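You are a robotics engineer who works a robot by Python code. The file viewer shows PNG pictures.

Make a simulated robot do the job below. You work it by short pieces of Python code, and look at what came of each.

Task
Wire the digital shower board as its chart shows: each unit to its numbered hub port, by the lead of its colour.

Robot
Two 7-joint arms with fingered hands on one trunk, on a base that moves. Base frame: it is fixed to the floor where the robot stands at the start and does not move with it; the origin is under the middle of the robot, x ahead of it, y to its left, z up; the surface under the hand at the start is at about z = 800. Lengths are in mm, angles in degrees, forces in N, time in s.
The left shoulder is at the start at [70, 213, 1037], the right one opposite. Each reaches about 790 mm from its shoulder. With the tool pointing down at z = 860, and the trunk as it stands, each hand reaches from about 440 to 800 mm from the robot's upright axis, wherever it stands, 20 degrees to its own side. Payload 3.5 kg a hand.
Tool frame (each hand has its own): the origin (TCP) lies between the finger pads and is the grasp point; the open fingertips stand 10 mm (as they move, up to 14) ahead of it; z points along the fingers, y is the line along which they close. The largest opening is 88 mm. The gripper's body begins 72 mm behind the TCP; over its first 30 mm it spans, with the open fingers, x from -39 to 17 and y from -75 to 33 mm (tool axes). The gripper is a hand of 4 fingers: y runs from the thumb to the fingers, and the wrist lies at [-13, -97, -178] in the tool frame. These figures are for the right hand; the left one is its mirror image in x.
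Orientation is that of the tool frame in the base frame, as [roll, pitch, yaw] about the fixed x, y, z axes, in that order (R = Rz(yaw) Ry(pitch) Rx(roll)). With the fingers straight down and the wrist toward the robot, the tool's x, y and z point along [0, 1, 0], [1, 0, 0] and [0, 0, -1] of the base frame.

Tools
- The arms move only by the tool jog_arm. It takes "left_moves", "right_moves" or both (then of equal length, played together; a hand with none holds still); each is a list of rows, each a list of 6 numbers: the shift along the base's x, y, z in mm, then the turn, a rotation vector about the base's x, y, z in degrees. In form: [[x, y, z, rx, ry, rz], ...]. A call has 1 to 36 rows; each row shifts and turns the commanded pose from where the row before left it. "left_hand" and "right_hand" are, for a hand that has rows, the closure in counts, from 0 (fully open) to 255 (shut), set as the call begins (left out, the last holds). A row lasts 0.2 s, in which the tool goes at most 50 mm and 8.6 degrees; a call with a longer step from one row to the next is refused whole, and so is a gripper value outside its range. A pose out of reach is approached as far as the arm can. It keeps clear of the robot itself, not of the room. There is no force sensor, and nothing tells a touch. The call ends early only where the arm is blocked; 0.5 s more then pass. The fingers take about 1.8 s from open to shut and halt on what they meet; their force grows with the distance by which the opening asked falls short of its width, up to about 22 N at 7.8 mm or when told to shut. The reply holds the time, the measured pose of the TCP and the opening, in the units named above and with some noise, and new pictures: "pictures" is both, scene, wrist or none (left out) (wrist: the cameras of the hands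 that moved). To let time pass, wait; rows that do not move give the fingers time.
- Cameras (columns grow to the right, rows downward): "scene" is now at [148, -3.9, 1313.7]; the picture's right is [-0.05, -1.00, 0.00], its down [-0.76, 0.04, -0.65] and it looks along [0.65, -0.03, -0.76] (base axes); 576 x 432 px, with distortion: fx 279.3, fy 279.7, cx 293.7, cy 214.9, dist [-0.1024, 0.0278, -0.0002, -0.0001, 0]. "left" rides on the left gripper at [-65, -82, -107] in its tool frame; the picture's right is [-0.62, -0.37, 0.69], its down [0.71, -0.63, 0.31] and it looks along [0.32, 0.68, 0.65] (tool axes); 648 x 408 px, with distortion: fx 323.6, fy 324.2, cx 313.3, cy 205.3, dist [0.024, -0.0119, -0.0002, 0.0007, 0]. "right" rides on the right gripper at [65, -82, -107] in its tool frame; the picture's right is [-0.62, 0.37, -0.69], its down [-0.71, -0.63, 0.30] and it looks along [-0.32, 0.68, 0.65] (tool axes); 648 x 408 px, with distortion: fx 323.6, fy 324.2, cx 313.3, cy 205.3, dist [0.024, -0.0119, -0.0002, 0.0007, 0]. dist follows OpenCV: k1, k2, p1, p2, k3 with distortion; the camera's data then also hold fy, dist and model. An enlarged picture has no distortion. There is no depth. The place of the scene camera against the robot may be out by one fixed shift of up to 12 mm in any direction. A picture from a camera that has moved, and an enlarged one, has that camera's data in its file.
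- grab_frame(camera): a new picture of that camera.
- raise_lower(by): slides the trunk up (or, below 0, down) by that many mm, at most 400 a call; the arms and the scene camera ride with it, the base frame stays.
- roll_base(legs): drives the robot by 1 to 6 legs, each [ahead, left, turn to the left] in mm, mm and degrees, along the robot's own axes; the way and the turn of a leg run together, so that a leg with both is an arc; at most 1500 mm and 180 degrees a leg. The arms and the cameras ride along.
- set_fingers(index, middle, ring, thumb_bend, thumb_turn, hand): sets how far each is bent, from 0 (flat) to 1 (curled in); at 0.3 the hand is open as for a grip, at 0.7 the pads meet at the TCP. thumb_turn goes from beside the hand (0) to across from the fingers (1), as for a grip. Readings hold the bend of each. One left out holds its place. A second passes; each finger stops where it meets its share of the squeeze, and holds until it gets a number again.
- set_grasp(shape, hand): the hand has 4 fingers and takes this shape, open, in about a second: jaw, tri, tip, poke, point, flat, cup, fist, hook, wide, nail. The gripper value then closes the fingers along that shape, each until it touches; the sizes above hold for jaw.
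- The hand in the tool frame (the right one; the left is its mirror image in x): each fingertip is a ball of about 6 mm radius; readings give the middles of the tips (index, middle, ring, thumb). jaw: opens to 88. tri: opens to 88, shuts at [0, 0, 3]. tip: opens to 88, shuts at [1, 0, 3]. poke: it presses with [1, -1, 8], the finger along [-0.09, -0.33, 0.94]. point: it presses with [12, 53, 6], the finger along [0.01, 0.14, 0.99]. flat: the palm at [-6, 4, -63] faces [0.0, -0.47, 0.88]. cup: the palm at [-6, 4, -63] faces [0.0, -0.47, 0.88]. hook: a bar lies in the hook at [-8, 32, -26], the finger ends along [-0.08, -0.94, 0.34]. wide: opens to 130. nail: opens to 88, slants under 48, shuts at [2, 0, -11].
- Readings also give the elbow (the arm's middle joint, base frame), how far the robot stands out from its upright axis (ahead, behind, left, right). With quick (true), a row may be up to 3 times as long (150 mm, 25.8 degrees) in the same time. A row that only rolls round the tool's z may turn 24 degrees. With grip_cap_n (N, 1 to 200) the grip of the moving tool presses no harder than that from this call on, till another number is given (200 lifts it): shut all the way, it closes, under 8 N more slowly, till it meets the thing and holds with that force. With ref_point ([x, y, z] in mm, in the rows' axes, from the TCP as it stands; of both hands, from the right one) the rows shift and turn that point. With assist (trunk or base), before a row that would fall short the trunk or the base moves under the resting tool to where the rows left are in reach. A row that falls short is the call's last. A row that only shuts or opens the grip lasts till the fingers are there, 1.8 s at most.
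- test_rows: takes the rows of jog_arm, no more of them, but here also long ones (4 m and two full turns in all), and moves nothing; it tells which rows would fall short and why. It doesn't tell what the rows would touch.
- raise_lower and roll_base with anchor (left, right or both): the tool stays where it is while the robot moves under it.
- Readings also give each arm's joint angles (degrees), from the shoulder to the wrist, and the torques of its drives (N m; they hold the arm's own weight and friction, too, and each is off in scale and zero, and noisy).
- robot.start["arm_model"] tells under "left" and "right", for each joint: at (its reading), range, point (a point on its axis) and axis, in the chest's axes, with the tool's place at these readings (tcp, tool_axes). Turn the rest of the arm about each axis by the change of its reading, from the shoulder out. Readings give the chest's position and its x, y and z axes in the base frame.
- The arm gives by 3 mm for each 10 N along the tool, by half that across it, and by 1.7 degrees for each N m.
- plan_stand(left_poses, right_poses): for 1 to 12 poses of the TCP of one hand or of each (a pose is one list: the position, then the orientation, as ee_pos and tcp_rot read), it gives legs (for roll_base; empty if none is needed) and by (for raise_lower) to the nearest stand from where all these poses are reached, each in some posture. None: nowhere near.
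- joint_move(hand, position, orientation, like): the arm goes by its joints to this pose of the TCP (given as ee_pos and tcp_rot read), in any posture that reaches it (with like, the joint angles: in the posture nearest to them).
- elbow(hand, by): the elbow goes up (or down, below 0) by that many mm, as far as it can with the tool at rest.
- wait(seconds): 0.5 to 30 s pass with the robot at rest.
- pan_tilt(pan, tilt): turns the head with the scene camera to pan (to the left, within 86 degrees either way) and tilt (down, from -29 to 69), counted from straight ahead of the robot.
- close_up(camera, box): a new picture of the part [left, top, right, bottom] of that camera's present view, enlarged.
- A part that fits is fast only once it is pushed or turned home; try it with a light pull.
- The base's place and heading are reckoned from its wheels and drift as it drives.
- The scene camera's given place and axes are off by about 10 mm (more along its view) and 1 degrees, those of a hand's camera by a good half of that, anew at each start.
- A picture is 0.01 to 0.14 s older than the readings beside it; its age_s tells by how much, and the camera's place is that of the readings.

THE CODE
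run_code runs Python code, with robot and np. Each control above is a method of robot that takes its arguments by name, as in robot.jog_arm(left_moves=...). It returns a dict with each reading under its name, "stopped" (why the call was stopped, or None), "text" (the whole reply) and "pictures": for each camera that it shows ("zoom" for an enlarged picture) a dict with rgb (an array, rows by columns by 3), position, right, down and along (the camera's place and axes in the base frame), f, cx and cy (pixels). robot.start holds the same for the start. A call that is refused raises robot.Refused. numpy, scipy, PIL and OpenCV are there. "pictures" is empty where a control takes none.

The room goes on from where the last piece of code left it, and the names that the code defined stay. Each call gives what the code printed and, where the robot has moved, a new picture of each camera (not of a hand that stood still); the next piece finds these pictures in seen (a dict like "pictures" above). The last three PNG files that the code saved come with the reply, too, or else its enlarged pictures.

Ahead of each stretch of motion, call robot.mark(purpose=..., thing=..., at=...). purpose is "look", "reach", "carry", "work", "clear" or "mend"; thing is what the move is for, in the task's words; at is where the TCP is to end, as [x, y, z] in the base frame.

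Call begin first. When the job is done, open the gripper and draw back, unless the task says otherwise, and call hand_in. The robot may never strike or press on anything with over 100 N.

Request:
begin()

```text
The code runs in /workdir/runs/start0.
t: 0.0
left_ee_pos: [473.9, 318.7, 1158.6]
left_tcp_rot: [-179.8, 0.1, 90.0]
left_opening: 87.7
left_shape: jaw
left_bend: [0.3, 0.3, 0.3, 0.3, 0.97]
left_fingertips: [[-4.9, 48.3, 2.7], [8.9, 50.2, 3.3], [23.3, 50.1, -0.5], [-0.4, -50.3, 0.5]]
left_joint angles: [169.9, -8.4, -45.5, 89.0, -53.9, -42.8, 12.5]
left_joint torques: [7.88, -2.26, -0.86, -4.84, 0.19, 0.43, 0.06]
left_elbow: [141.5, 189.2, 1328.1]
right_ee_pos: [516.1, -105.9, 1235.3]
right_tcp_rot: [-179.9, 0.0, 90.0]
right_opening: 87.8
right_shape: jaw
right_bend: [0.3, 0.3, 0.3, 0.3, 0.97]
right_fingertips: [[5.3, 48.6, 1.9], [-8.9, 50.1, 3.0], [-23.5, 49.9, -0.1], [-0.2, -50.4, 1.6]]
right_joint angles: [167.8, -3.5, 24.5, 63.0, 39.9, -64.2, -17.9]
right_joint torques: [9.28, 1.69, 0.55, -7.96, -0.36, 0.67, 0.07]
right_elbow: [156.6, -182.7, 1318.2]
trunk travel left (down, up): [-600.0, 240.0]
robot x, y, heading: [0.7, -0.0, 0.3]
stands out: [580.0, 265.0, 388.0, 269.0]
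chest position: [2.8, 0.9, 1037.0]
chest axes: [[1.0, 0.0, -0.0024], [0.0, 1.0, -0.0006], [0.0024, 0.0006, 1.0]]
head pan, tilt: [-2.8, 49.6]
at 0 s; pictures: scene, right, left
```

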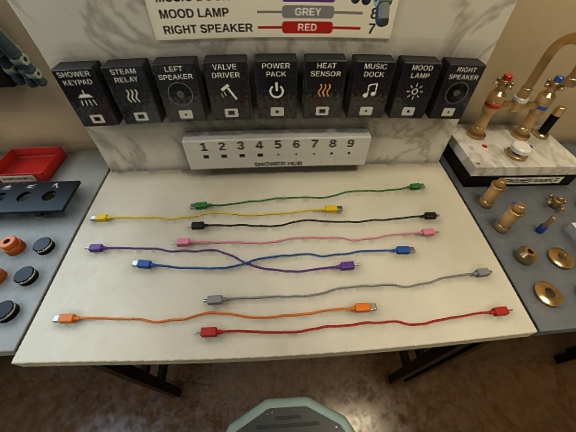

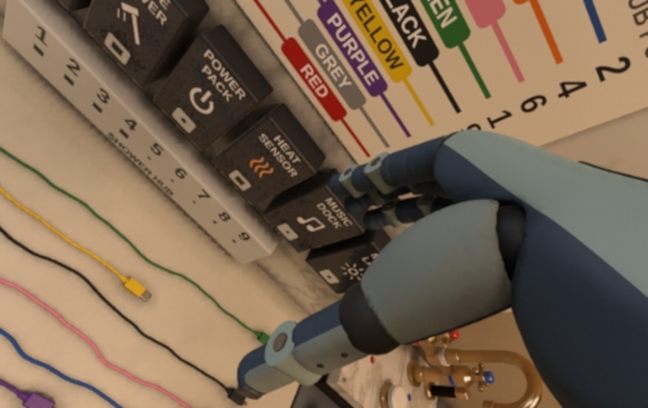

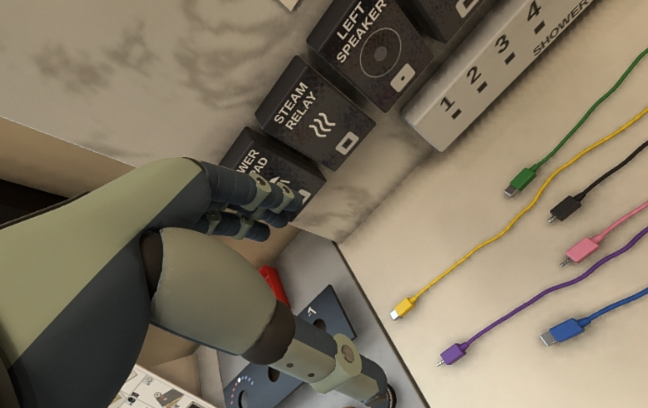

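```python
import numpy as np, json, cv2
from PIL import Image
print(robot.start.keys())
for k,v in robot.start['pictures'].items():
    print(k, {a:(b if a!='rgb' else b.shape) for a,b in v.items()})
print(json.dumps(robot.start['arm_model'],default=str))
print(robot.start['text'])
r1=robot.close_up(camera='scene', box=[40,40,280,200])
r2=robot.close_up(camera='scene', box=[260,40,500,200])
r3=robot.close_up(camera='scene', box=[180,115,380,185])
print({a:(b if a!='rgb' else b.shape) for a,b in r1['pictures']['zoom'].items()})
print(r1['text'])
```

```text
dict_keys(['stopped', 'text', 't', 'left_ee_pos', 'left_tcp_rot', 'left_opening', 'left_shape', 'left_bend', 'left_fingertips', 'left_joint angles', 'left_joint torques', 'left_elbow', 'right_ee_pos', 'right_tcp_rot', 'right_opening', 'right_shape', 'right_bend', 'right_fingertips', 'right_joint angles', 'right_joint torques', 'right_elbow', 'trunk travel left (down, up)', 'robot x, y, heading', 'stands out', 'chest position', 'chest axes', 'head pan, tilt', 'pictures', 'arm_model'])
scene {'position': array([ 148. ,   -3.9, 1313.7]), 'right': array([-4.920e-02, -9.988e-01,  7.000e-04]), 'down': array([-0.7618,  0.0371, -0.6468]), 'along': array([ 0.646 , -0.0324, -0.7627]), 'f': 279.3, 'cx': 293.7, 'cy': 214.9, 'fy': 279.7, 'dist': array([-1.024e-01,  2.780e-02, -2.000e-04, -1.000e-04,  0.000e+00]), 'model': 'radial', 'age_s': 0.043, 'rgb': (432, 576, 3)}
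right {'position': array([ 432.7,  -40.7, 1342.2]), 'right': array([ 0.3682, -0.6195,  0.6932]), 'down': array([-0.63  , -0.7146, -0.3039]), 'along': array([ 0.6837, -0.3248, -0.6535]), 'f': 323.6, 'cx': 313.3, 'cy': 205.3, 'fy': 324.2, 'dist': array([ 0.024 , -0.0119, -0.0002,  0.0007,  0.    ]), 'model': 'radial', 'age_s': 0.02, 'rgb': (408, 648, 3)}
left {'position': array([ 394.2,  254.8, 1265.9]), 'right': array([-0.3681, -0.6196, -0.6933]), 'down': array([-0.6316,  0.7138, -0.3026]), 'along': array([ 0.6823,  0.3265, -0.6541]), 'f': 323.6, 'cx': 313.3, 'cy': 205.3, 'fy': 324.2, 'dist': array([ 0.024 , -0.0119, -0.0002,  0.0007,  0.    ]), 'model': 'radial', 'age_s': 0.028, 'rgb': (408, 648, 3)}
{"left": {"at": [169.85, -8.38, -45.45, 88.96, -53.91, -42.83, 12.47], "range": [[-66.0, 170.0], [-23.0, 147.0], [-147.0, 147.0], [2.0, 144.0], [-84.0, 84.0], [-115.0, 115.0], [-172.0, 172.0]], "point": [[67.5, 144.8, 0.4], [67.5, 212.3, 0.4], [82.8, 199.4, 86.7], [138.8, 189.5, 287.4], [301.1, 340.6, 315.2], [371.4, 330.0, 302.0], [404.7, 330.0, 258.2]], "axis": [[0.0, -1.0, -0.0006], [-0.9848, -0.0001, 0.1738], [-0.172, 0.1462, -0.9742], [-0.6841, 0.6939, 0.2249], [0.159, -0.159, 0.9744], [-0.1722, -0.9763, -0.1312], [-0.6049, -0.0003, 0.7963]], "slides": [false, false, false, false, false, false, false], "tcp": [469.0, 317.4, 124.5], "tool_axes": [[0.0002, 1.0, 0.0006], [1.0, -0.0002, 0.0038], [0.0038, 0.0006, -1.0]]}, "right": {"at": [167.77, -3.47, 24.54, 63.04, 39.85, -64.18, -17.93], "range": [[-66.0, 170.0], [-23.0, 147.0], [-147.0, 147.0], [2.0, 144.0], [-84.0, 84.0], [-115.0, 115.0], [-172.0, 172.0]], "point": [[67.5, -146.0, 0.2], [67.5, -213.5, 0.2], [86.0, -208.2, 86.6], [154.8, -183.8, 282.0], [344.3, -99.8, 365.6], [412.6, -119.8, 378.0], [445.9, -119.8, 334.2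]], "axis": [[0.0, -1.0, -0.0006], [0.9778, 0.0001, -0.2095], [0.2091, 0.0599, 0.9761], [-0.4176, 0.908, 0.0337], [0.2146, 0.1346, -0.9674], [-0.2452, -0.9513, -0.1868], [0.6049, 0.0004, -0.7963]], "slides": [false, false, false, false, false, false, false], "tcp": [510.2, -107.1, 200.6], "tool_axes": [[0.0, 1.0, 0.0005], [1.0, 0.0, 0.0038], [0.0038, 0.0005, -1.0]]}}
t: 0.0
left_ee_pos: [473.9, 318.7, 1158.6]
left_tcp_rot: [-179.8, 0.1, 90.0]
left_opening: 87.7
left_shape: jaw
left_bend: [0.3, 0.3, 0.3, 0.3, 0.97]
left_fingertips: [[-4.9, 48.3, 2.7], [8.9, 50.2, 3.3], [23.3, 50.1, -0.5], [-0.4, -50.3, 0.5]]
left_joint angles: [169.9, -8.4, -45.5, 89.0, -53.9, -42.8, 12.5]
left_joint torques: [7.88, -2.26, -0.86, -4.84, 0.19, 0.43, 0.06]
left_elbow: [141.5, 189.2, 1328.1]
right_ee_pos: [516.1, -105.9, 1235.3]
right_tcp_rot: [-179.9, 0.0, 90.0]
right_opening: 87.8
right_shape: jaw
right_bend: [0.3, 0.3, 0.3, 0.3, 0.97]
right_fingertips: [[5.3, 48.6, 1.9], [-8.9, 50.1, 3.0], [-23.5, 49.9, -0.1], [-0.2, -50.4, 1.6]]
right_joint angles: [167.8, -3.5, 24.5, 63.0, 39.9, -64.2, -17.9]
right_joint torques: [9.28, 1.69, 0.55, -7.96, -0.36, 0.67, 0.07]
right_elbow: [156.6, -182.7, 1318.2]
trunk travel left (down, up): [-600.0, 240.0]
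robot x, y, heading: [0.7, -0.0, 0.3]
stands out: [580.0, 265.0, 388.0, 269.0]
chest position: [2.8, 0.9, 1037.0]
chest axes: [[1.0, 0.0, -0.0024], [0.0, 1.0, -0.0006], [0.0024, 0.0006, 1.0]]
head pan, tilt: [-2.8, 49.6]
{'position': array([ 148. ,   -3.9, 1313.7]), 'right': array([-4.920e-02, -9.988e-01,  7.000e-04]), 'down': array([-0.7618,  0.0371, -0.6468]), 'along': array([ 0.646 , -0.0324, -0.7627]), 'f': 607.0, 'cx': 605.7, 'cy': 442.1, 'age_s': 0.043, 'rgb': (435, 576, 3)}
2.17 times; it has an f, cx and cy of its own
at 0 s; pictures: 002_zoom.png, 003_zoom.png, 004_zoom.png
```

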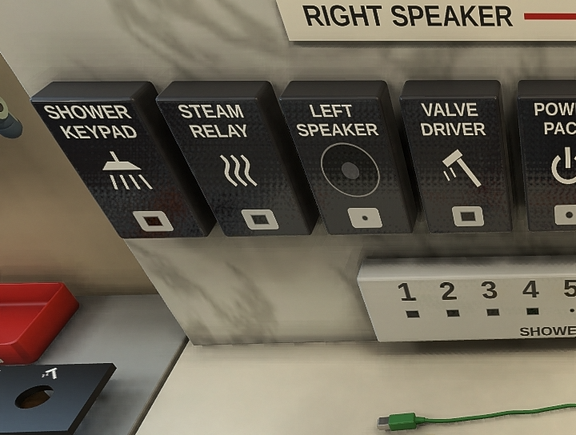

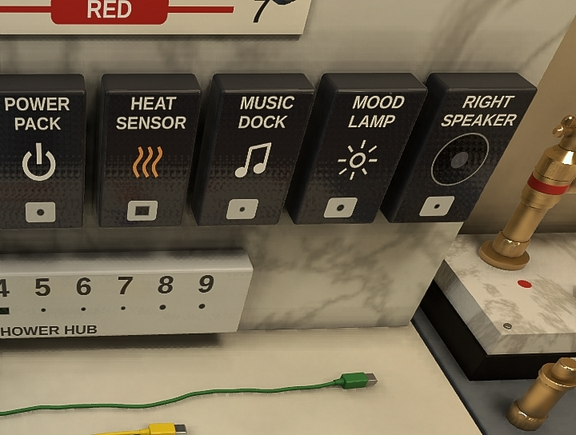

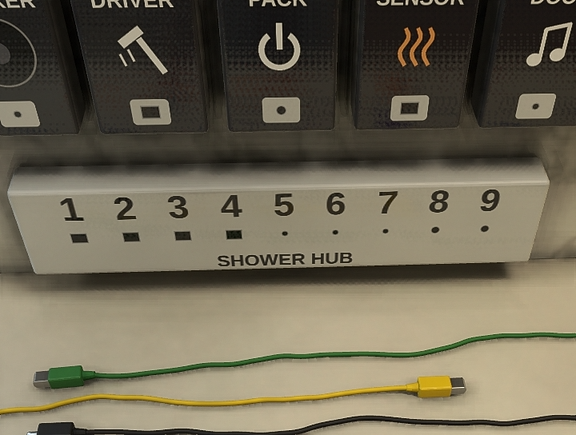

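```python
S0=robot.start['pictures']
def save(p,name,scale=1):
    im=Image.fromarray(p['rgb'] if isinstance(p,dict) else p)
    if scale!=1: im=im.resize((int(im.width*scale),int(im.height*scale)),Image.LANCZOS)
    im.save(name)
Z={}
def zoom(cam,box,name=None):
    r=robot.close_up(camera=cam,box=[int(b) for b in box]); p=r['pictures']['zoom']
    if name: Z[name]=p
    return p
a=zoom('scene',[40,180,240,345],'L0')
b=zoom('scene',[320,170,520,335],'R0')
robot.mark(purpose='look',thing='wiring chart',at=[516,-106,1235])
r=robot.pan_tilt(pan=0,tilt=15)
print(r['text'])
P_chart=r['pictures']['scene']
save(a,'a.png',2);save(b,'b.png',2);save(P_chart,'c.png',2)
```

```text
t: 1.4
left_ee_pos: [474.1, 318.4, 1158.8]
left_tcp_rot: [-179.8, 0.2, 90.0]
left_opening: 87.7
left_shape: jaw
left_bend: [0.3, 0.3, 0.3, 0.3, 0.97]
left_fingertips: [[-4.9, 48.3, 2.7], [8.9, 50.2, 3.3], [23.3, 50.1, -0.5], [-0.4, -50.3, 0.5]]
left_joint angles: [169.8, -8.3, -45.4, 88.8, -53.9, -43.0, 12.6]
left_joint torques: [7.65, -2.11, -0.63, -4.89, 0.16, 0.44, 0.05]
left_elbow: [142.4, 190.3, 1327.3]
right_ee_pos: [516.4, -106.1, 1235.8]
right_tcp_rot: [-179.9, 0.1, 90.0]
right_opening: 87.8
right_shape: jaw
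right_bend: [0.3, 0.3, 0.3, 0.3, 0.97]
right_fingertips: [[5.3, 48.6, 1.9], [-8.9, 50.1, 3.0], [-23.5, 49.9, -0.1], [-0.2, -50.4, 1.6]]
right_joint angles: [167.7, -3.6, 24.3, 62.7, 39.8, -64.5, -18.0]
right_joint torques: [9.3, 1.7, 0.43, -7.82, -0.34, 0.65, 0.07]
right_elbow: [160.7, -180.1, 1319.1]
trunk travel left (down, up): [-600.0, 240.0]
robot x, y, heading: [0.7, -0.0, 0.3]
stands out: [580.0, 265.0, 388.0, 269.0]
chest position: [2.8, 0.9, 1037.0]
chest axes: [[1.0, 0.0, -0.0024], [0.0, 1.0, -0.0006], [0.0024, 0.0006, 1.0]]
head pan, tilt: [-0.1, 15.0]
at 1 s; pictures: scene, a.png, b.png, c.png
```

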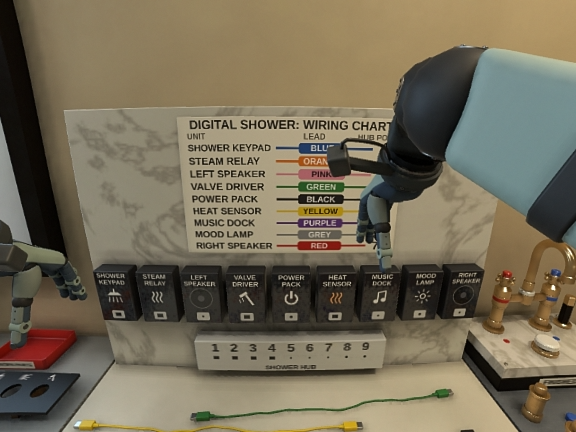

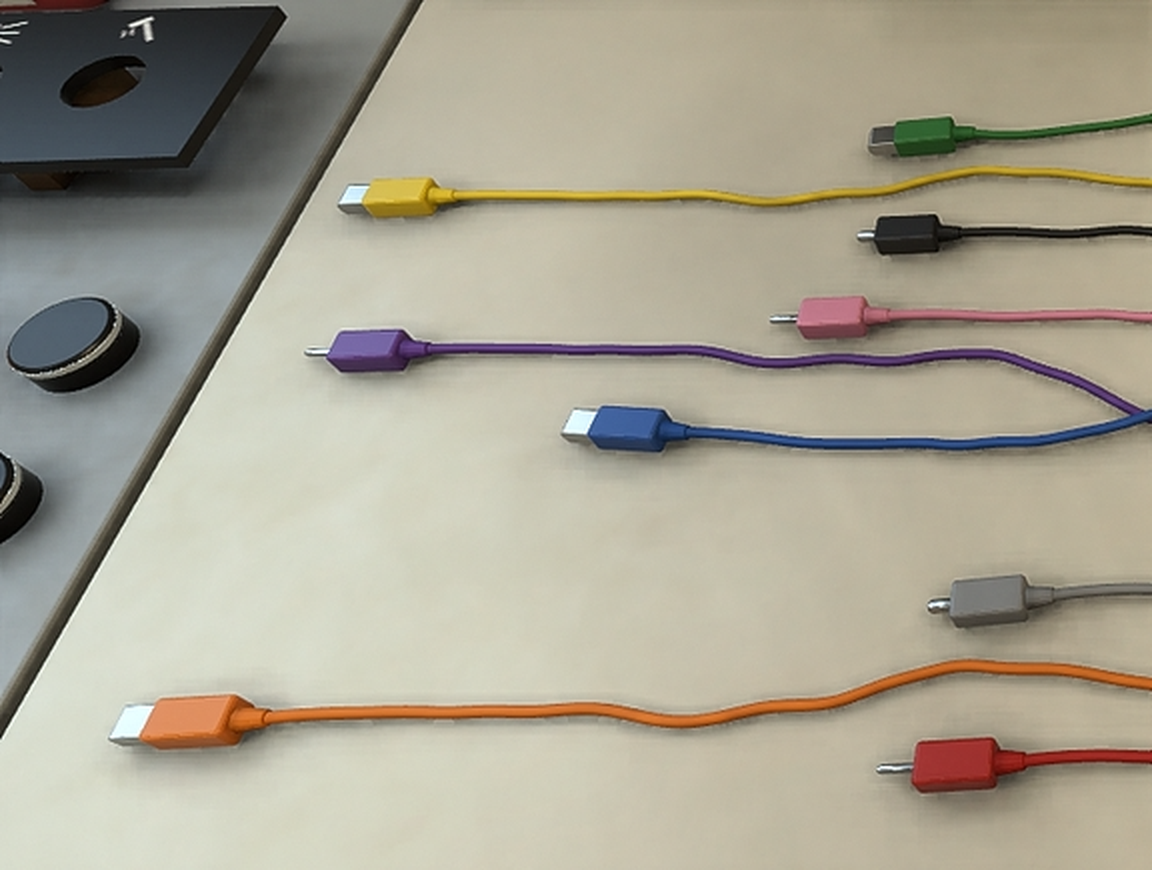

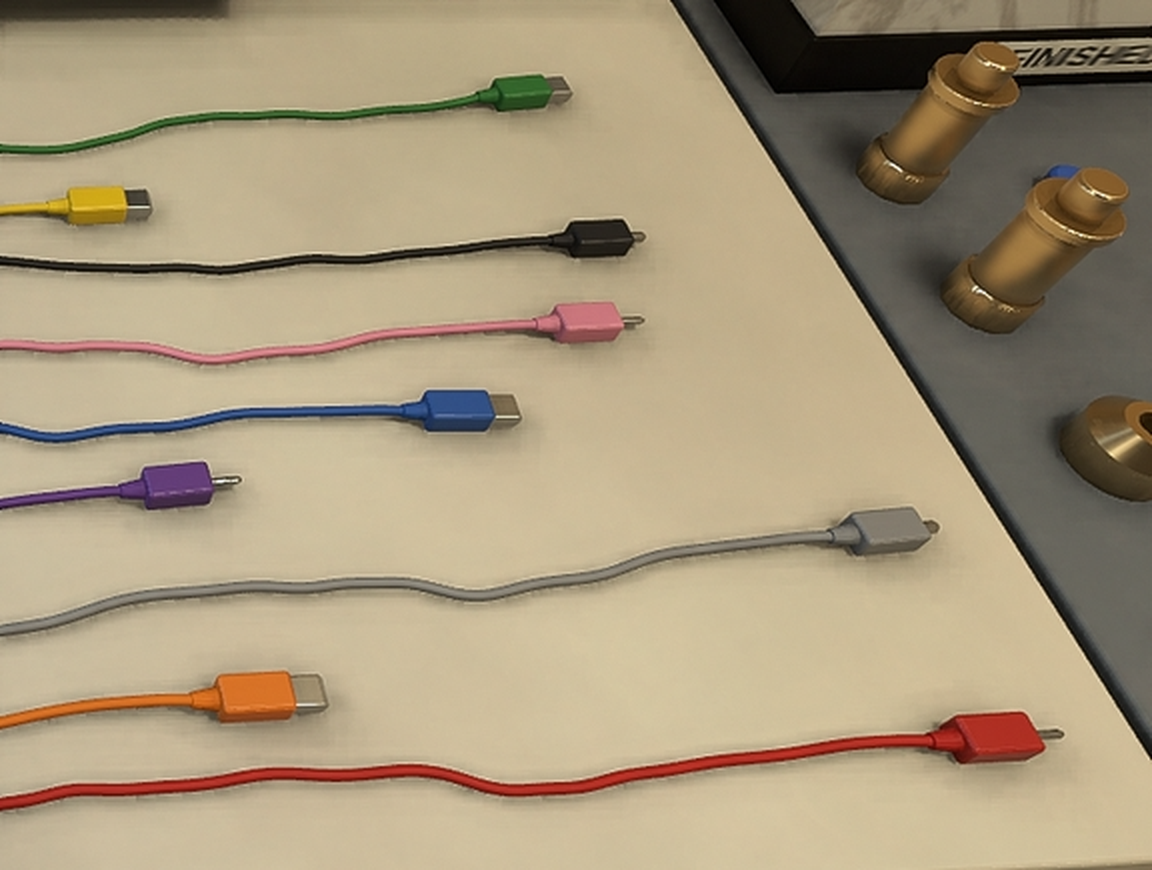

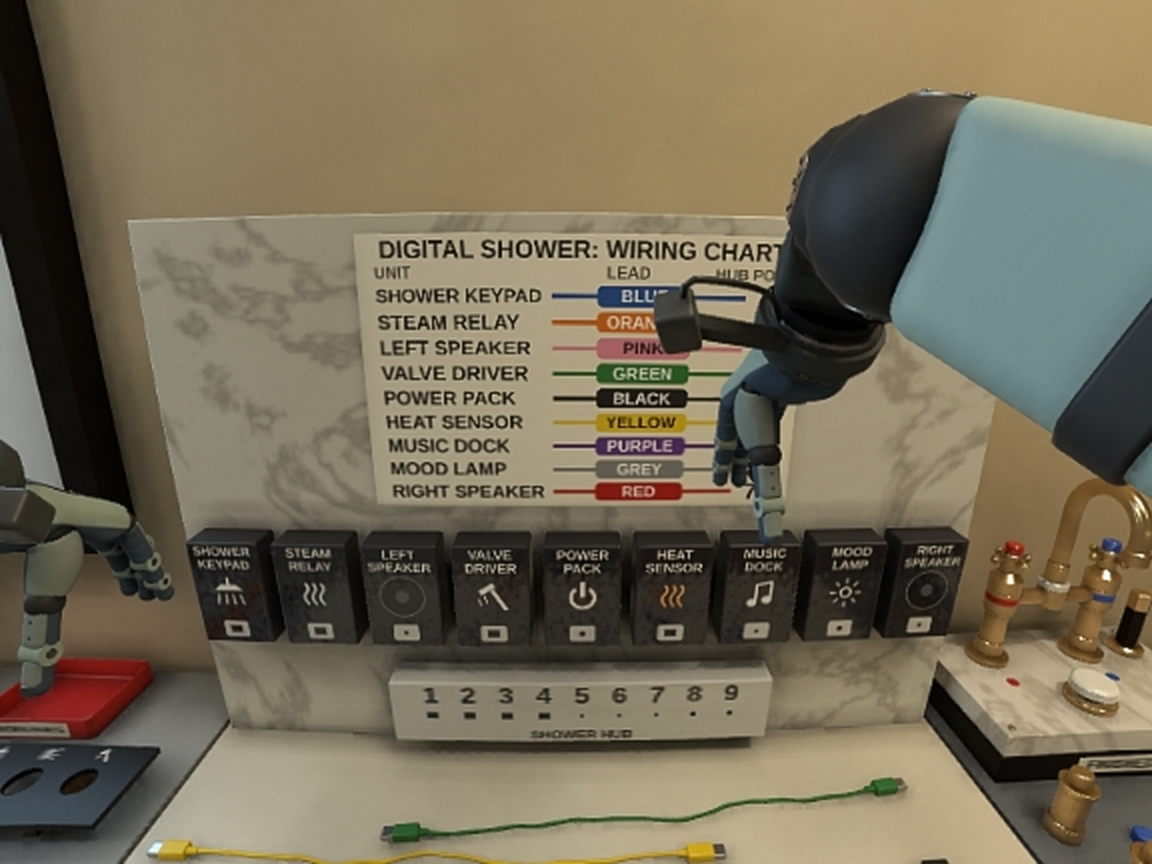

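```python
import time
print({a:(b if a!='rgb' else b.shape) for a,b in P_chart.items()})
a=zoom('scene',[190,305,290,380],'hubL1')
b=zoom('scene',[290,305,390,380],'hubR1')
c=zoom('right',[330,0,648,200],'chartR')
save(a,'a.png',2);save(b,'b.png',2);save(c,'c.png',1.5)
```

```text
{'position': array([1.7290e+02, 6.0000e-01, 1.3803e+03]), 'right': array([-1.2e-03, -1.0e+00,  6.0e-04]), 'down': array([-2.619e-01, -2.000e-04, -9.651e-01]), 'along': array([ 0.9651, -0.0013, -0.2619]), 'f': 279.3, 'cx': 293.7, 'cy': 214.9, 'fy': 279.7, 'dist': array([-1.024e-01,  2.780e-02, -2.000e-04, -1.000e-04,  0.000e+00]), 'model': 'radial', 'age_s': 0.045, 'rgb': (432, 576, 3)}
at 1 s; pictures: a.png, b.png, c.png
```

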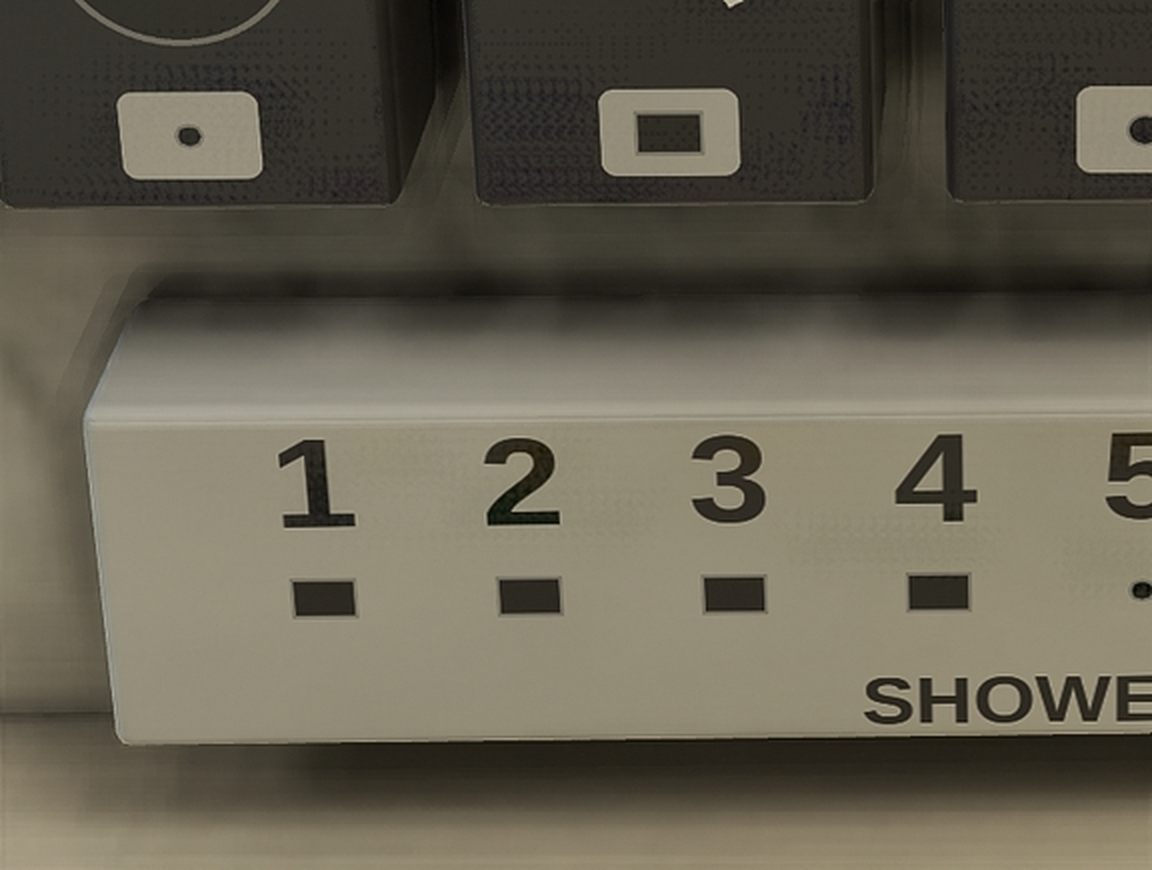

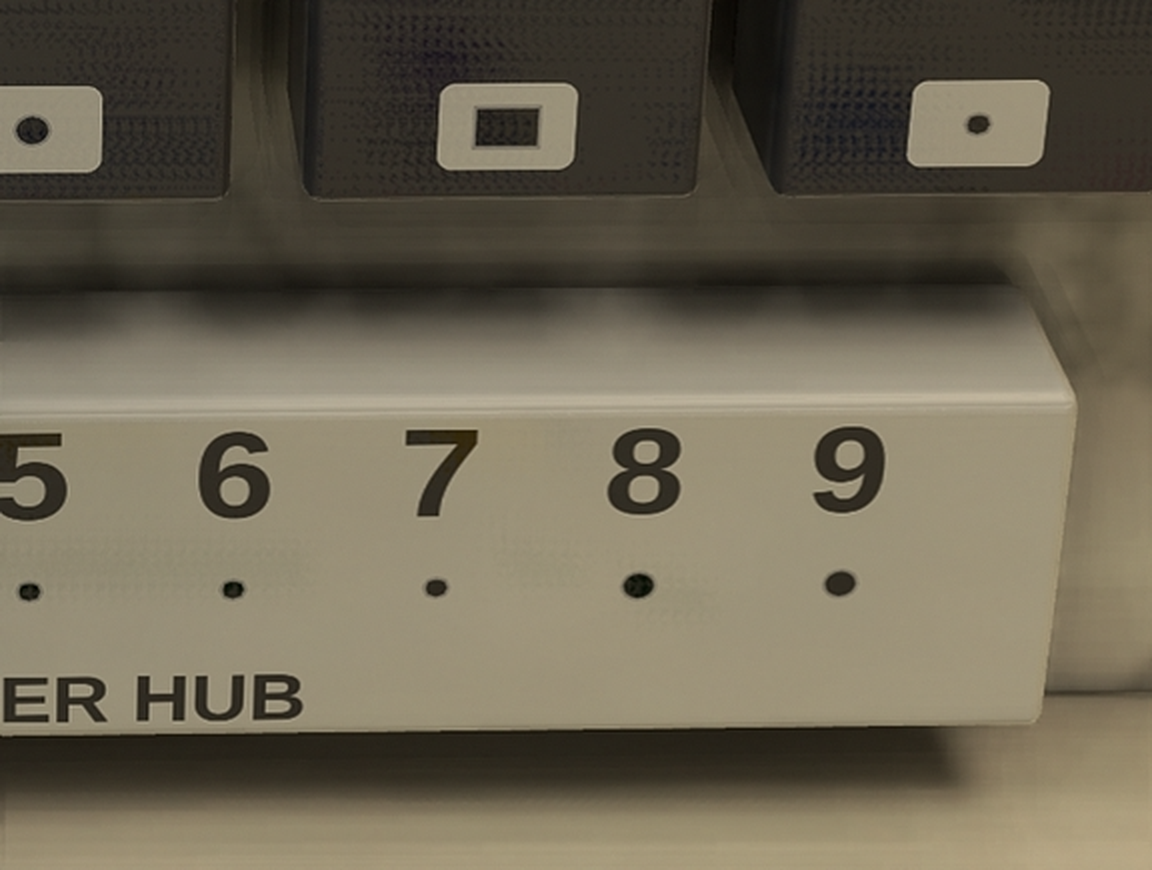

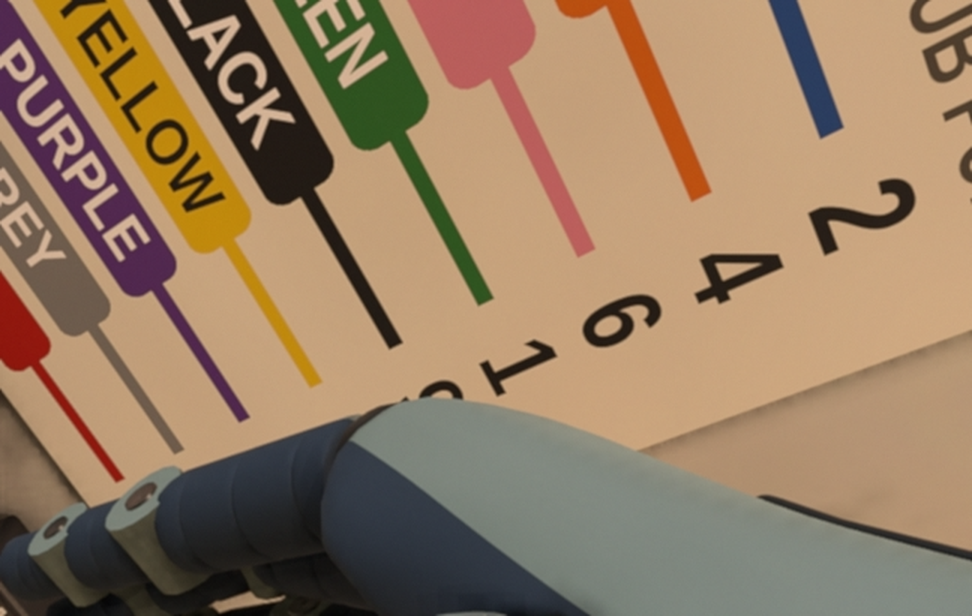

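```python
from scipy.spatial.transform import Rotation as Rot
from scipy.optimize import least_squares
def camR(p): return np.stack([p['right'],p['down'],p['along']],1)
def proj(p,X):
    X=np.atleast_2d(np.array(X,float)); c=(X-p['position'])@camR(p)
    x=c[:,0]/c[:,2]; y=c[:,1]/c[:,2]
    if 'dist' in p and p['dist'] is not None:
        k1,k2,p1,p2,k3=p['dist']; r2=x*x+y*y; d=1+k1*r2+k2*r2**2+k3*r2**3
        x,y=x*d+2*p1*x*y+p2*(r2+2*x*x), y*d+p1*(r2+2*y*y)+2*p2*x*y
    return np.stack([p['f']*x+p['cx'],p.get('fy',p['f'])*y+p['cy']],1)
def norm_xy(p,uv):
    uv=np.atleast_2d(np.array(uv,float))
    if 'dist' in p and p['dist'] is not None:
        K=np.array([[p['f'],0,p['cx']],[0,p.get('fy',p['f']),p['cy']],[0,0,1]])
        return cv2.undistortPointsIter(uv.reshape(-1,1,2),K,np.array(p['dist']),None,None,(3,50,1e-9)).reshape(-1,2)
    return np.stack([(uv[:,0]-p['cx'])/p['f'],(uv[:,1]-p['cy'])/p.get('fy',p['f'])],1)
def ray(p,uv):
    n=norm_xy(p,uv); d=np.c_[n,np.ones(len(n))]@camR(p).T
    return d/np.linalg.norm(d,axis=1,keepdims=True)
def onplane(p,uv,axis,val):
    d=ray(p,uv); t=(val-p['position'][axis])/d[:,axis]
    return p['position']+d*t[:,None]
def tri(obs):
    A=np.zeros((3,3));b=np.zeros(3)
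    for p,uv in obs:
        d=ray(p,uv)[0];M=np.eye(3)-np.outer(d,d);A+=M;b+=M@p['position']
    X=np.linalg.solve(A,b)
    res=[np.linalg.norm(np.cross(X-p['position'],ray(p,uv)[0])) for p,uv in obs]
    return X,np.round(res,1)
np.set_printoptions(precision=2,suppress=True,linewidth=160)
a=zoom('left',[320,0,560,160],'Lh0')
b=zoom('right',[10,20,330,260],'Rh0')
c=zoom('left',[380,150,648,380],'Lp0')
save(a,'a.png',2);save(b,'b.png',2);save(c,'c.png',1.5)
for p in (a,b,c): print({k:(v if k!='rgb' else v.shape) for k,v in p.items()})
```

```text
{'position': array([ 394.6,  254.6, 1266.2]), 'right': array([-0.37, -0.62, -0.69]), 'down': array([-0.63,  0.71, -0.3 ]), 'along': array([ 0.68,  0.33, -0.66]), 'f': 838.0, 'cx': -0.3, 'cy': 526.2, 'age_s': 0.03, 'rgb': (411, 648, 3)}
{'position': array([ 433.1,  -40.9, 1342.7]), 'right': array([ 0.37, -0.62,  0.69]), 'down': array([-0.63, -0.71, -0.3 ]), 'along': array([ 0.68, -0.33, -0.65]), 'f': 557.9, 'cx': 568.3, 'cy': 316.5, 'age_s': 0.023, 'rgb': (411, 648, 3)}
{'position': array([ 394.6,  254.6, 1266.2]), 'right': array([-0.37, -0.62, -0.69]), 'down': array([-0.63,  0.71, -0.3 ]), 'along': array([ 0.68,  0.33, -0.66]), 'f': 581.9, 'cx': 46.7, 'cy': 99.0, 'age_s': 0.03, 'rgb': (411, 648, 3)}
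at 1 s; pictures: a.png, b.png, c.png
```

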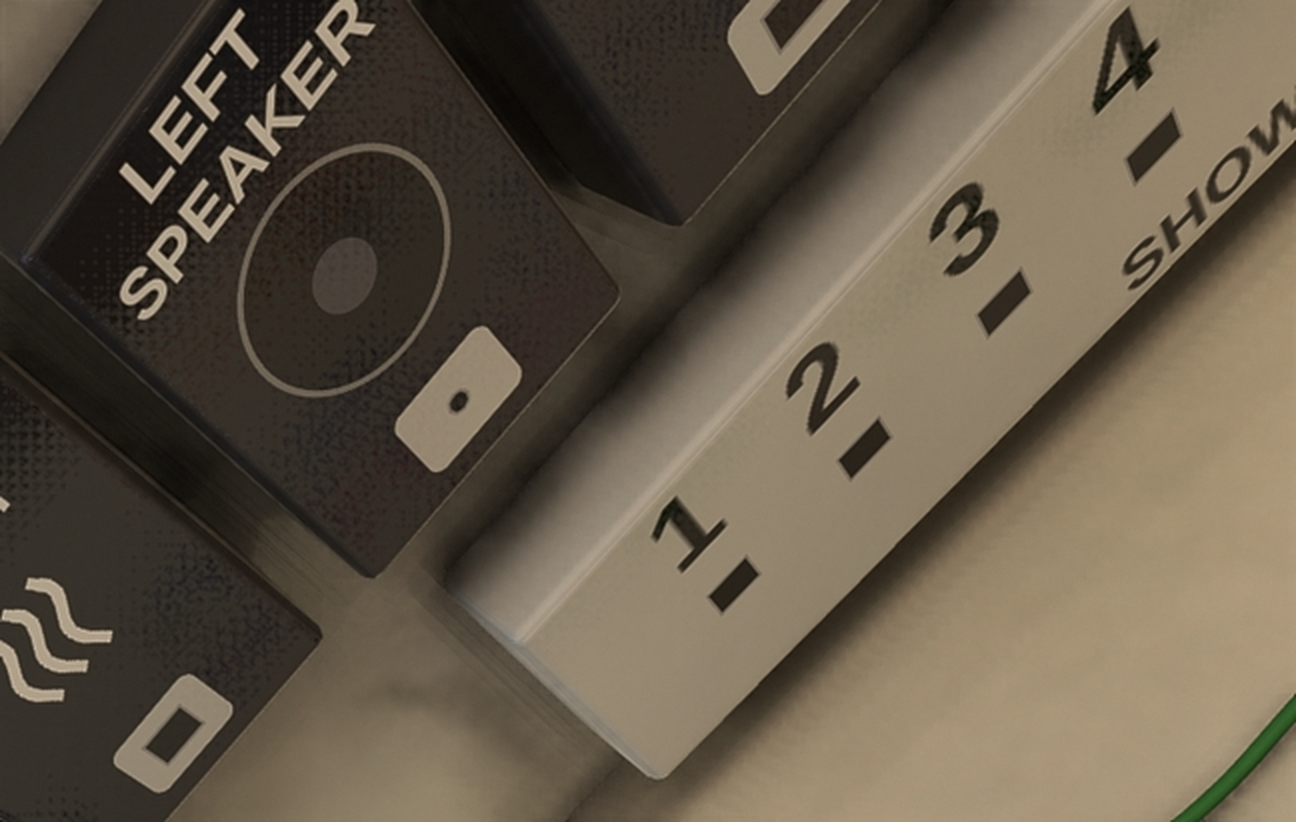

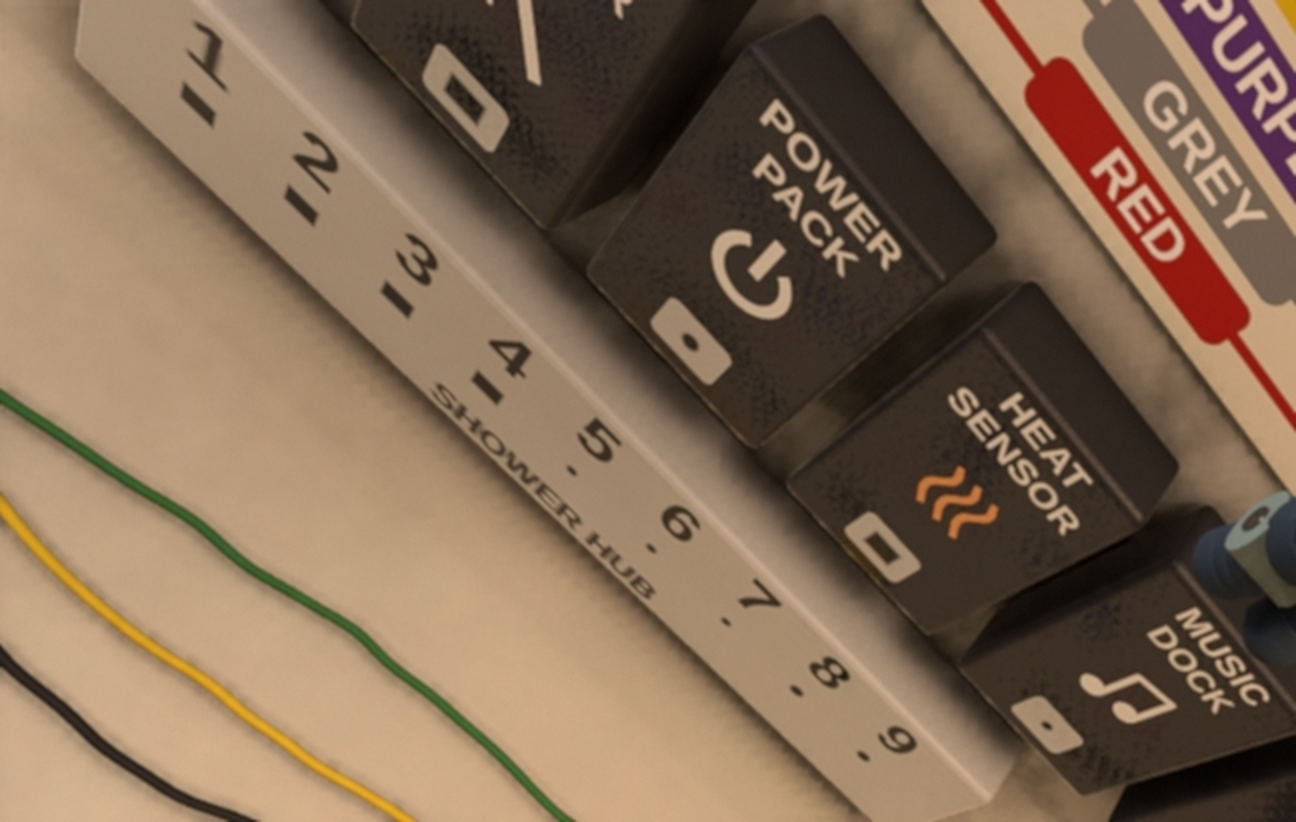

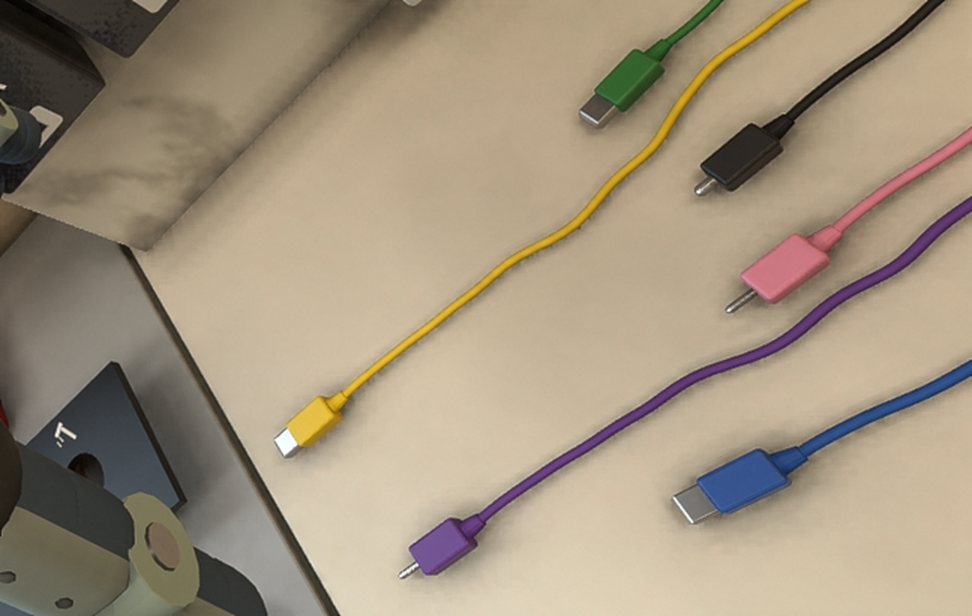

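```python
from scipy import ndimage as ndi
def darkblob(p,uv,rad=20,frac=0.5):
    g=p['rgb'].astype(float).mean(2); H,W=g.shape
    u,v=int(round(uv[0])),int(round(uv[1]))
    x0,x1,y0,y1=max(0,u-rad),min(W,u+rad+1),max(0,v-rad),min(H,v+rad+1)
    s=ndi.gaussian_filter(g,0.7)[y0:y1,x0:x1]
    yy,xx=np.mgrid[y0:y1,x0:x1]
    near=(xx-uv[0])**2+(yy-uv[1])**2<=(max(3,rad*0.3))**2
    lo=s[near].min(); hi=np.percentile(s,80)
    m=s<lo+(hi-lo)*frac
    lab,n=ndi.label(m); i=np.argmin(np.where(near,s,1e9)); l=lab.ravel()[i]
    mm=lab==l
    if mm[0].any() or mm[-1].any() or mm[:,0].any() or mm[:,-1].any(): return None
    mm=ndi.binary_fill_holes(mm)
    md=ndi.binary_dilation(mm,iterations=1)
    w=np.clip((hi-s)/(hi-lo)*2-0.5,0,1)*md; w[ndi.binary_erosion(mm)]=1
    return np.array([(xx*w).sum()/w.sum(),(yy*w).sum()/w.sum()])
obs={}
def add(name,key,uv2,sc=2,rad=22):
    p=Z[key]; uv=(np.array(uv2)+0.5)/sc-0.5
    c=darkblob(p,uv,rad)
    if c is None: print('fail',name,key); c=uv
    obs.setdefault(name,[]).append((key,c))
for n,uv in dict(H1=(324,598),H2=(530,596),H3=(735,594),H4=(938,592),U3=(189,136),U4=(669,133)).items(): add(n,'hubL1',uv,rad=21)
for n,uv in dict(H5=(30,591),H6=(233,589),H7=(436,587),H8=(638,585),H9=(840,583),U5=(32,130),U6=(507,127),U7=(978,124)).items(): add(n,'hubR1',uv,rad=20)
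for n,uv in dict(H1=(734,585),H2=(864,448),H3=(1003,303),H4=(1153,148),U3=(458,401),U2=(174,733)).items(): add(n,'Lh0',uv,rad=18)
for n,uv in dict(H1=(198,105),H2=(302,204),H3=(397,299),H4=(486,388),H5=(571,470),H6=(651,548),H7=(726,621),H8=(797,690),H9=(863,756),U4=(465,98),U5=(690,341),U6=(882,548),U7=(1047,725)).items(): add(n,'Rh0',uv,rad=13 if n in('H1','H2','H3','H4','U4','U6') else 7)
for n,o in obs.items():
    if len(o)>1:
        X,res=tri([(Z[k],uv) for k,uv in o]); print(n,X,res,[k for k,_ in o])
# plugs on the table
pl={'gL':((925,135),(630,78)),'yL':((402,197),(315,420)),'kL':((908,234),(741,155)),'pL':((834,316),(785,267)),'vL':((369,350),(442,545)),'bL':((632,427),(742,480))}
for n,(a,b) in pl.items():
    print(n,tri([(Z['L0'],np.array(a)/2),(Z['Lp0'],np.array(b)/1.5)]))
```

```text
fail H4 Lh0
H1 [718.47 188.91 869.45] [1.7 5.9 4.3] ['hubL1', 'Lh0', 'Rh0']
H2 [719.14 143.33 868.6 ] [2.3 6.2 4. ] ['hubL1', 'Lh0', 'Rh0']
H3 [719.72  97.66 867.84] [2.8 6.4 3.7] ['hubL1', 'Lh0', 'Rh0']
H4 [720.48  51.94 866.82] [3.4 6.8 3.5] ['hubL1', 'Lh0', 'Rh0']
U3 [712.14 207.61 991.04] [3.2 3.2] ['hubL1', 'Lh0']
U4 [725.95 108.66 986.19] [0.6 0.6] ['hubL1', 'Rh0']
H5 [722.79   5.78 869.67] [0.9 0.9] ['hubR1', 'Rh0']
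H6 [721.54 -40.08 871.4 ] [1.2 1.2] ['hubR1', 'Rh0']
H7 [720.1  -85.52 873.29] [1.6 1.6] ['hubR1', 'Rh0']
H8 [ 718.42 -130.48  875.58] [1.9 1.9] ['hubR1', 'Rh0']
H9 [ 716.51 -174.84  878.16] [2.2 2.2] ['hubR1', 'Rh0']
U5 [725.52   5.33 986.64] [0.4 0.4] ['hubR1', 'Rh0']
U6 [722.55 -96.93 989.6 ] [1.5 1.5] ['hubR1', 'Rh0']
U7 [ 716.66 -195.99  995.29] [2.4 2.4] ['hubR1', 'Rh0']
gL (array([603.87, 198.45, 819.49]), array([3.6, 3.6]))
yL (array([570.61, 427.73, 830.2 ]), array([0.4, 0.4]))
kL (array([546.08, 197.54, 815.28]), array([3., 3.]))
pL (array([501.53, 222.43, 815.07]), array([2.7, 2.7]))
vL (array([490.79, 412.61, 822.75]), array([0.9, 0.9]))
bL (array([450.43, 295.  , 814.32]), array([1.6, 1.6]))
at 1 s; pictures: none, as the robot has not moved
```

```python
AM=robot.start['arm_model']
def fk(hand,q,full=False):
    m=AM[hand]; R=np.eye(3); t=np.zeros(3); pts=[];axs=[]
    for i in range(7):
        a=np.array(m['axis'][i]);a=a/np.linalg.norm(a); p=np.array(m['point'][i])
        pts.append(R@p+t); axs.append(R@a)
        Ri=Rot.from_rotvec(a*np.radians(q[i]-m['at'][i])).as_matrix()
        t=R@(p-Ri@p)+t; R=R@Ri
    P=R@np.array(m['tcp'])+t; T=R@np.array(m['tool_axes']).T
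    return (P,T,np.array(pts),np.array(axs)) if full else (P,T)
def Rgrip(hand,psi,th):
    psi,th=np.radians(psi),np.radians(th); d=np.array([np.cos(psi),np.sin(psi),0]); Zv=np.array([0,0,1.])
    z=d*np.sin(th)-Zv*np.cos(th); x=d*np.cos(th)+Zv*np.sin(th)
    if hand=='right': x=-x
    return np.stack([x,np.cross(z,x),z],1)
def rpy(R): return Rot.from_matrix(R).as_euler('xyz',degrees=True)
def Rof(e): return Rot.from_euler('xyz',e,degrees=True).as_matrix()
def ik(hand,P,R,q0,chest=(2.8,0.9,1037),it=80,center=0.0):
    rg=np.array(AM[hand]['range']); q=np.array(q0,float); Pc=np.array(P)-np.array(chest); mid=rg.mean(1); hw=(rg[:,1]-rg[:,0])/2
    for k in range(it):
        p,T,pts,axs=fk(hand,q,True)
        e=np.r_[(Pc-p)/200,Rot.from_matrix(R@T.T).as_rotvec()]
        if np.linalg.norm(e)<2e-4 and (center==0 or k>25): break
        J=np.r_[np.cross(axs,p-pts).T/200,axs.T]
        Jp=J.T@np.linalg.inv(J@J.T+1e-3*np.eye(6))
        dq=Jp@e
        if center: 
            u=(q-mid)/hw; dq+=(np.eye(7)-np.linalg.pinv(J)@J)@(-center*u**5)
        dq*=min(1,0.3/np.abs(dq).max())
        q=np.clip(q+np.degrees(dq),rg[:,0],rg[:,1])
    p,T,pts,axs=fk(hand,q,True)
    return q,np.linalg.norm(Pc-p),np.degrees(np.linalg.norm(Rot.from_matrix(R@T.T).as_rotvec())),pts+np.array(chest)
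sc=S0['scene']
PL={'green':((201,205),(415,186)),'yellow':((101,217),(333,209)),'black':((199,226),(430,215)),'pink':((184,241),(428,232)),'purple':((96,247),(348,265)),'blue':((144,264),(403,250)),'grey':((214,300),(482,272)),'orange':((66,318),(363,307)),'red':((209,331),(500,311))}
PW={}
for n,(a,b) in PL.items():
    PW[n]=onplane(sc,[a,b],2,808); print(n,PW[n][0],PW[n][1],np.linalg.norm(PW[n][0]-PW[n][1]))
print('table',onplane(sc,[(13,365),(537,333),(109,170),(440,162),(280,352)],2,800))
for h in ('left','right'):
    print(fk(h,AM[h]['at']))
```

```text
green [619.5  202.21 808.  ] [ 661.18 -352.83  808.  ] 556.6109303159941
yellow [592.58 450.24 808.  ] [ 590.38 -121.4   808.  ] 571.6469709619764
black [553.28 195.94 808.  ] [ 559.84 -356.54  808.  ] 552.5197462303314
pink [511.98 223.04 808.  ] [ 509.55 -332.69  808.  ] 555.7385357897195
purple [502.97 426.18 808.  ] [ 434.94 -131.18  808.  ] 561.4995114629373
blue [455.37 298.84 808.  ] [ 464.64 -258.46  808.  ] 557.3820393556637
grey [370.77 137.43 808.  ] [ 399.29 -414.65  808.  ] 552.8111370579454
orange [339.72 421.83 808.  ] [ 343.34 -144.45  808.  ] 566.2975040698246
red [311.8  139.49 808.  ] [ 314.11 -411.44  808.  ] 550.930006087279
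table [[ 259.96  487.03  800.  ]
 [ 269.15 -470.02  800.  ]
 [ 782.08  508.28  800.  ]
 [ 768.19 -471.84  800.  ]
 [ 273.45   13.31  800.  ]]
(array([469. , 317.4, 124.5]), array([[ 0.,  1.,  0.],
       [ 1., -0.,  0.],
       [ 0.,  0., -1.]]))
(array([ 510.2, -107.1,  200.6]), array([[ 0.,  1.,  0.],
       [ 1.,  0.,  0.],
       [ 0.,  0., -1.]]))
at 1 s; pictures: none, as the robot has not moved
```

```python
rng=np.random.default_rng(0)
def margin(hand,q):
    rg=np.array(AM[hand]['range']); return np.minimum(q-rg[:,0],rg[:,1]-q)
def best(hand,P,R,chest=(2.8,0.9,1037),n=6):
    rg=np.array(AM[hand]['range']); out=[]
    s=1 if hand=='left' else -1
    seeds=[AM[hand]['at'],[60,40,0,80,0,0,0],[90,60,-60*s,80,0,-40,0],[20,30,30*s,90,0,-30,0],[100,80,-90*s,90,0,-30,40*s],[40,60,-30*s,100,40*s,-30,-60*s]]
    for q0 in seeds[:n]:
        q,ep,er,pts=ik(hand,P,R,q0,chest,center=0.15,it=60)
        if ep<2 and er<1: out.append((margin(hand,q).min(),q,pts[3]))
    out.sort(key=lambda a:-a[0]); return out
t0=time.time()
for th in (35,45):
  for dz in (0,100):
    print('th',th,'dz',dz)
    for nm,P,psi in [('pick',(620,200,809),90),('pick',(500,280,809),90),('pick',(400,280,809),90),('pick',(320,280,809),90),('hub',(700,186,868),0),('hub',(600,186,868),0),('hub',(600,0,868),0),('unit',(600,186,988),0),('unit',(600,-50,988),0),('unit',(700,100,988),0)]:
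        o=best('left',P,Rgrip('left',psi,th),(2.8,0.9,1037+dz))
        print('  ',nm,P,[(round(m),np.round(q).astype(int).tolist(),np.round(e).astype(int).tolist()) for m,q,e in o[:1]])
print(time.time()-t0)
```

```text
th 35 dz 0
   pick (620, 200, 809) [(19, [117, -4, 28, 79, 55, 5, -21], [342, 179, 1151])]
   pick (500, 280, 809) [(26, [131, 8, 24, 118, 56, 23, -6], [310, 245, 1209])]
   pick (400, 280, 809) [(2, [135, 0, 24, 142, 62, 28, 20], [299, 204, 1226])]
   pick (320, 280, 809) []
   hub (700, 186, 868) [(40, [113, 17, 8, 52, -37, -32, -89], [343, 295, 1121])]
   hub (600, 186, 868) [(37, [133, 19, -1, 92, -35, -16, -102], [293, 311, 1207])]
   hub (600, 0, 868) [(31, [127, 8, 29, 91, -8, -6, -95], [320, 241, 1195])]
   unit (600, 186, 988) [(27, [143, 6, -18, 84, -57, -22, -79], [266, 255, 1256])]
   unit (600, -50, 988) [(27, [137, 4, 37, 83, 0, -19, -86], [288, 217, 1239])]
   unit (700, 100, 988) [(33, [124, 10, 19, 53, -24, -40, -84], [327, 256, 1180])]
th 35 dz 100
   pick (620, 200, 809) [(17, [102, -6, 26, 69, 54, 13, -20], [362, 172, 1172])]
   pick (500, 280, 809) [(28, [112, 5, 21, 109, 56, 32, -2], [353, 230, 1225])]
   pick (400, 280, 809) [(14, [111, -6, 18, 130, 67, 39, 31], [353, 174, 1217])]
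   pick (320, 280, 809) []
   hub (700, 186, 868) [(38, [97, 15, 5, 42, -43, -26, -88], [357, 287, 1147])]
   hub (600, 186, 868) [(39, [117, 16, -5, 86, -43, -6, -105], [335, 295, 1242])]
   hub (600, 0, 868) [(26, [114, 3, 22, 86, -16, 3, -98], [350, 219, 1235])]
   unit (600, 186, 988) [(34, [136, 20, 0, 92, -33, -18, -101], [284, 313, 1317])]
   unit (600, -50, 988) [(27, [127, 4, 36, 87, -1, -7, -92], [321, 214, 1296])]
   unit (700, 100, 988) [(32, [117, 9, 14, 58, -27, -29, -88], [344, 254, 1244])]
th 45 dz 0
   pick (620, 200, 809) [(12, [113, -11, 26, 74, 62, 5, -23], [344, 145, 1129])]
   pick (500, 280, 809) [(21, [127, -2, 22, 116, 63, 20, -1], [322, 193, 1194])]
   pick (400, 280, 809) [(5, [129, -10, 25, 139, 69, 22, 27], [309, 149, 1201])]
   pick (320, 280, 809) []
   hub (700, 186, 868) [(39, [117, 16, 3, 64, -40, -17, -98], [336, 295, 1140])]
   hub (600, 186, 868) [(36, [134, 21, -1, 99, -36, -5, -113], [288, 321, 1207])]
   hub (600, 0, 868) [(32, [127, 9, 28, 98, -9, 8, -103], [319, 246, 1196])]
   unit (600, 186, 988) [(24, [146, 5, -20, 94, -57, -9, -90], [257, 247, 1265])]
   unit (600, -50, 988) [(30, [138, 7, 40, 91, 3, -5, -93], [284, 229, 1242])]
   unit (700, 100, 988) [(35, [130, 12, 17, 67, -22, -25, -94], [311, 267, 1202])]
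th 45 dz 100
   pick (620, 200, 809) [(10, [97, -13, 23, 61, 61, 11, -23], [357, 138, 1144])]
   pick (500, 280, 809) [(19, [108, -4, 19, 104, 64, 28, 4], [358, 181, 1202])]
   pick (400, 280, 809) [(8, [106, -15, 17, 126, 74, 30, 35], [350, 129, 1190])]
   pick (320, 280, 809) []
   hub (700, 186, 868) [(38, [101, 15, 2, 55, -43, -10, -99], [356, 289, 1166])]
   hub (600, 186, 868) [(34, [116, 14, -9, 91, -50, 7, -113], [339, 289, 1237])]
   hub (600, 0, 868) [(24, [115, 1, 18, 92, -21, 17, -104], [350, 210, 1236])]
   unit (600, 186, 988) [(33, [137, 23, 0, 100, -33, -7, -113], [278, 326, 1317])]
   unit (600, -50, 988) [(28, [127, 5, 36, 94, -2, 7, -98], [320, 220, 1298])]
   unit (700, 100, 988) [(33, [120, 10, 12, 69, -27, -14, -97], [336, 260, 1260])]
3.3953497409820557
at 1 s; pictures: none, as the robot has not moved
```

```python
def zoom_at(cam,pic,X,half=None,name=None):
    # pic: a full picture of that camera at the present pose
    uv=proj(pic,X)[0]; H,W=pic['rgb'].shape[:2]
    hw=W/12 if half is None else half; hh=hw*H/W
    u=np.clip(uv[0],hw,W-hw); v=np.clip(uv[1],hh,H-hh)
    return zoom(cam,[round(u-hw),round(v-hh),round(u+hw),round(v+hh)],name)
def grab(cam):
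    return robot.grab_frame(camera=cam)['pictures'][cam]
Lf=grab('left')
a=zoom('left',[470,160,590,235],'Lg')
b=zoom('left',[520,220,628,288],'Lpk')
c=zoom('left',[505,300,613,368],'Lb')
save(a,'a.png',1.5);save(b,'b.png',1.5);save(c,'c.png',1.5)
```

```text
at 1 s; pictures: a.png, b.png, c.png
```

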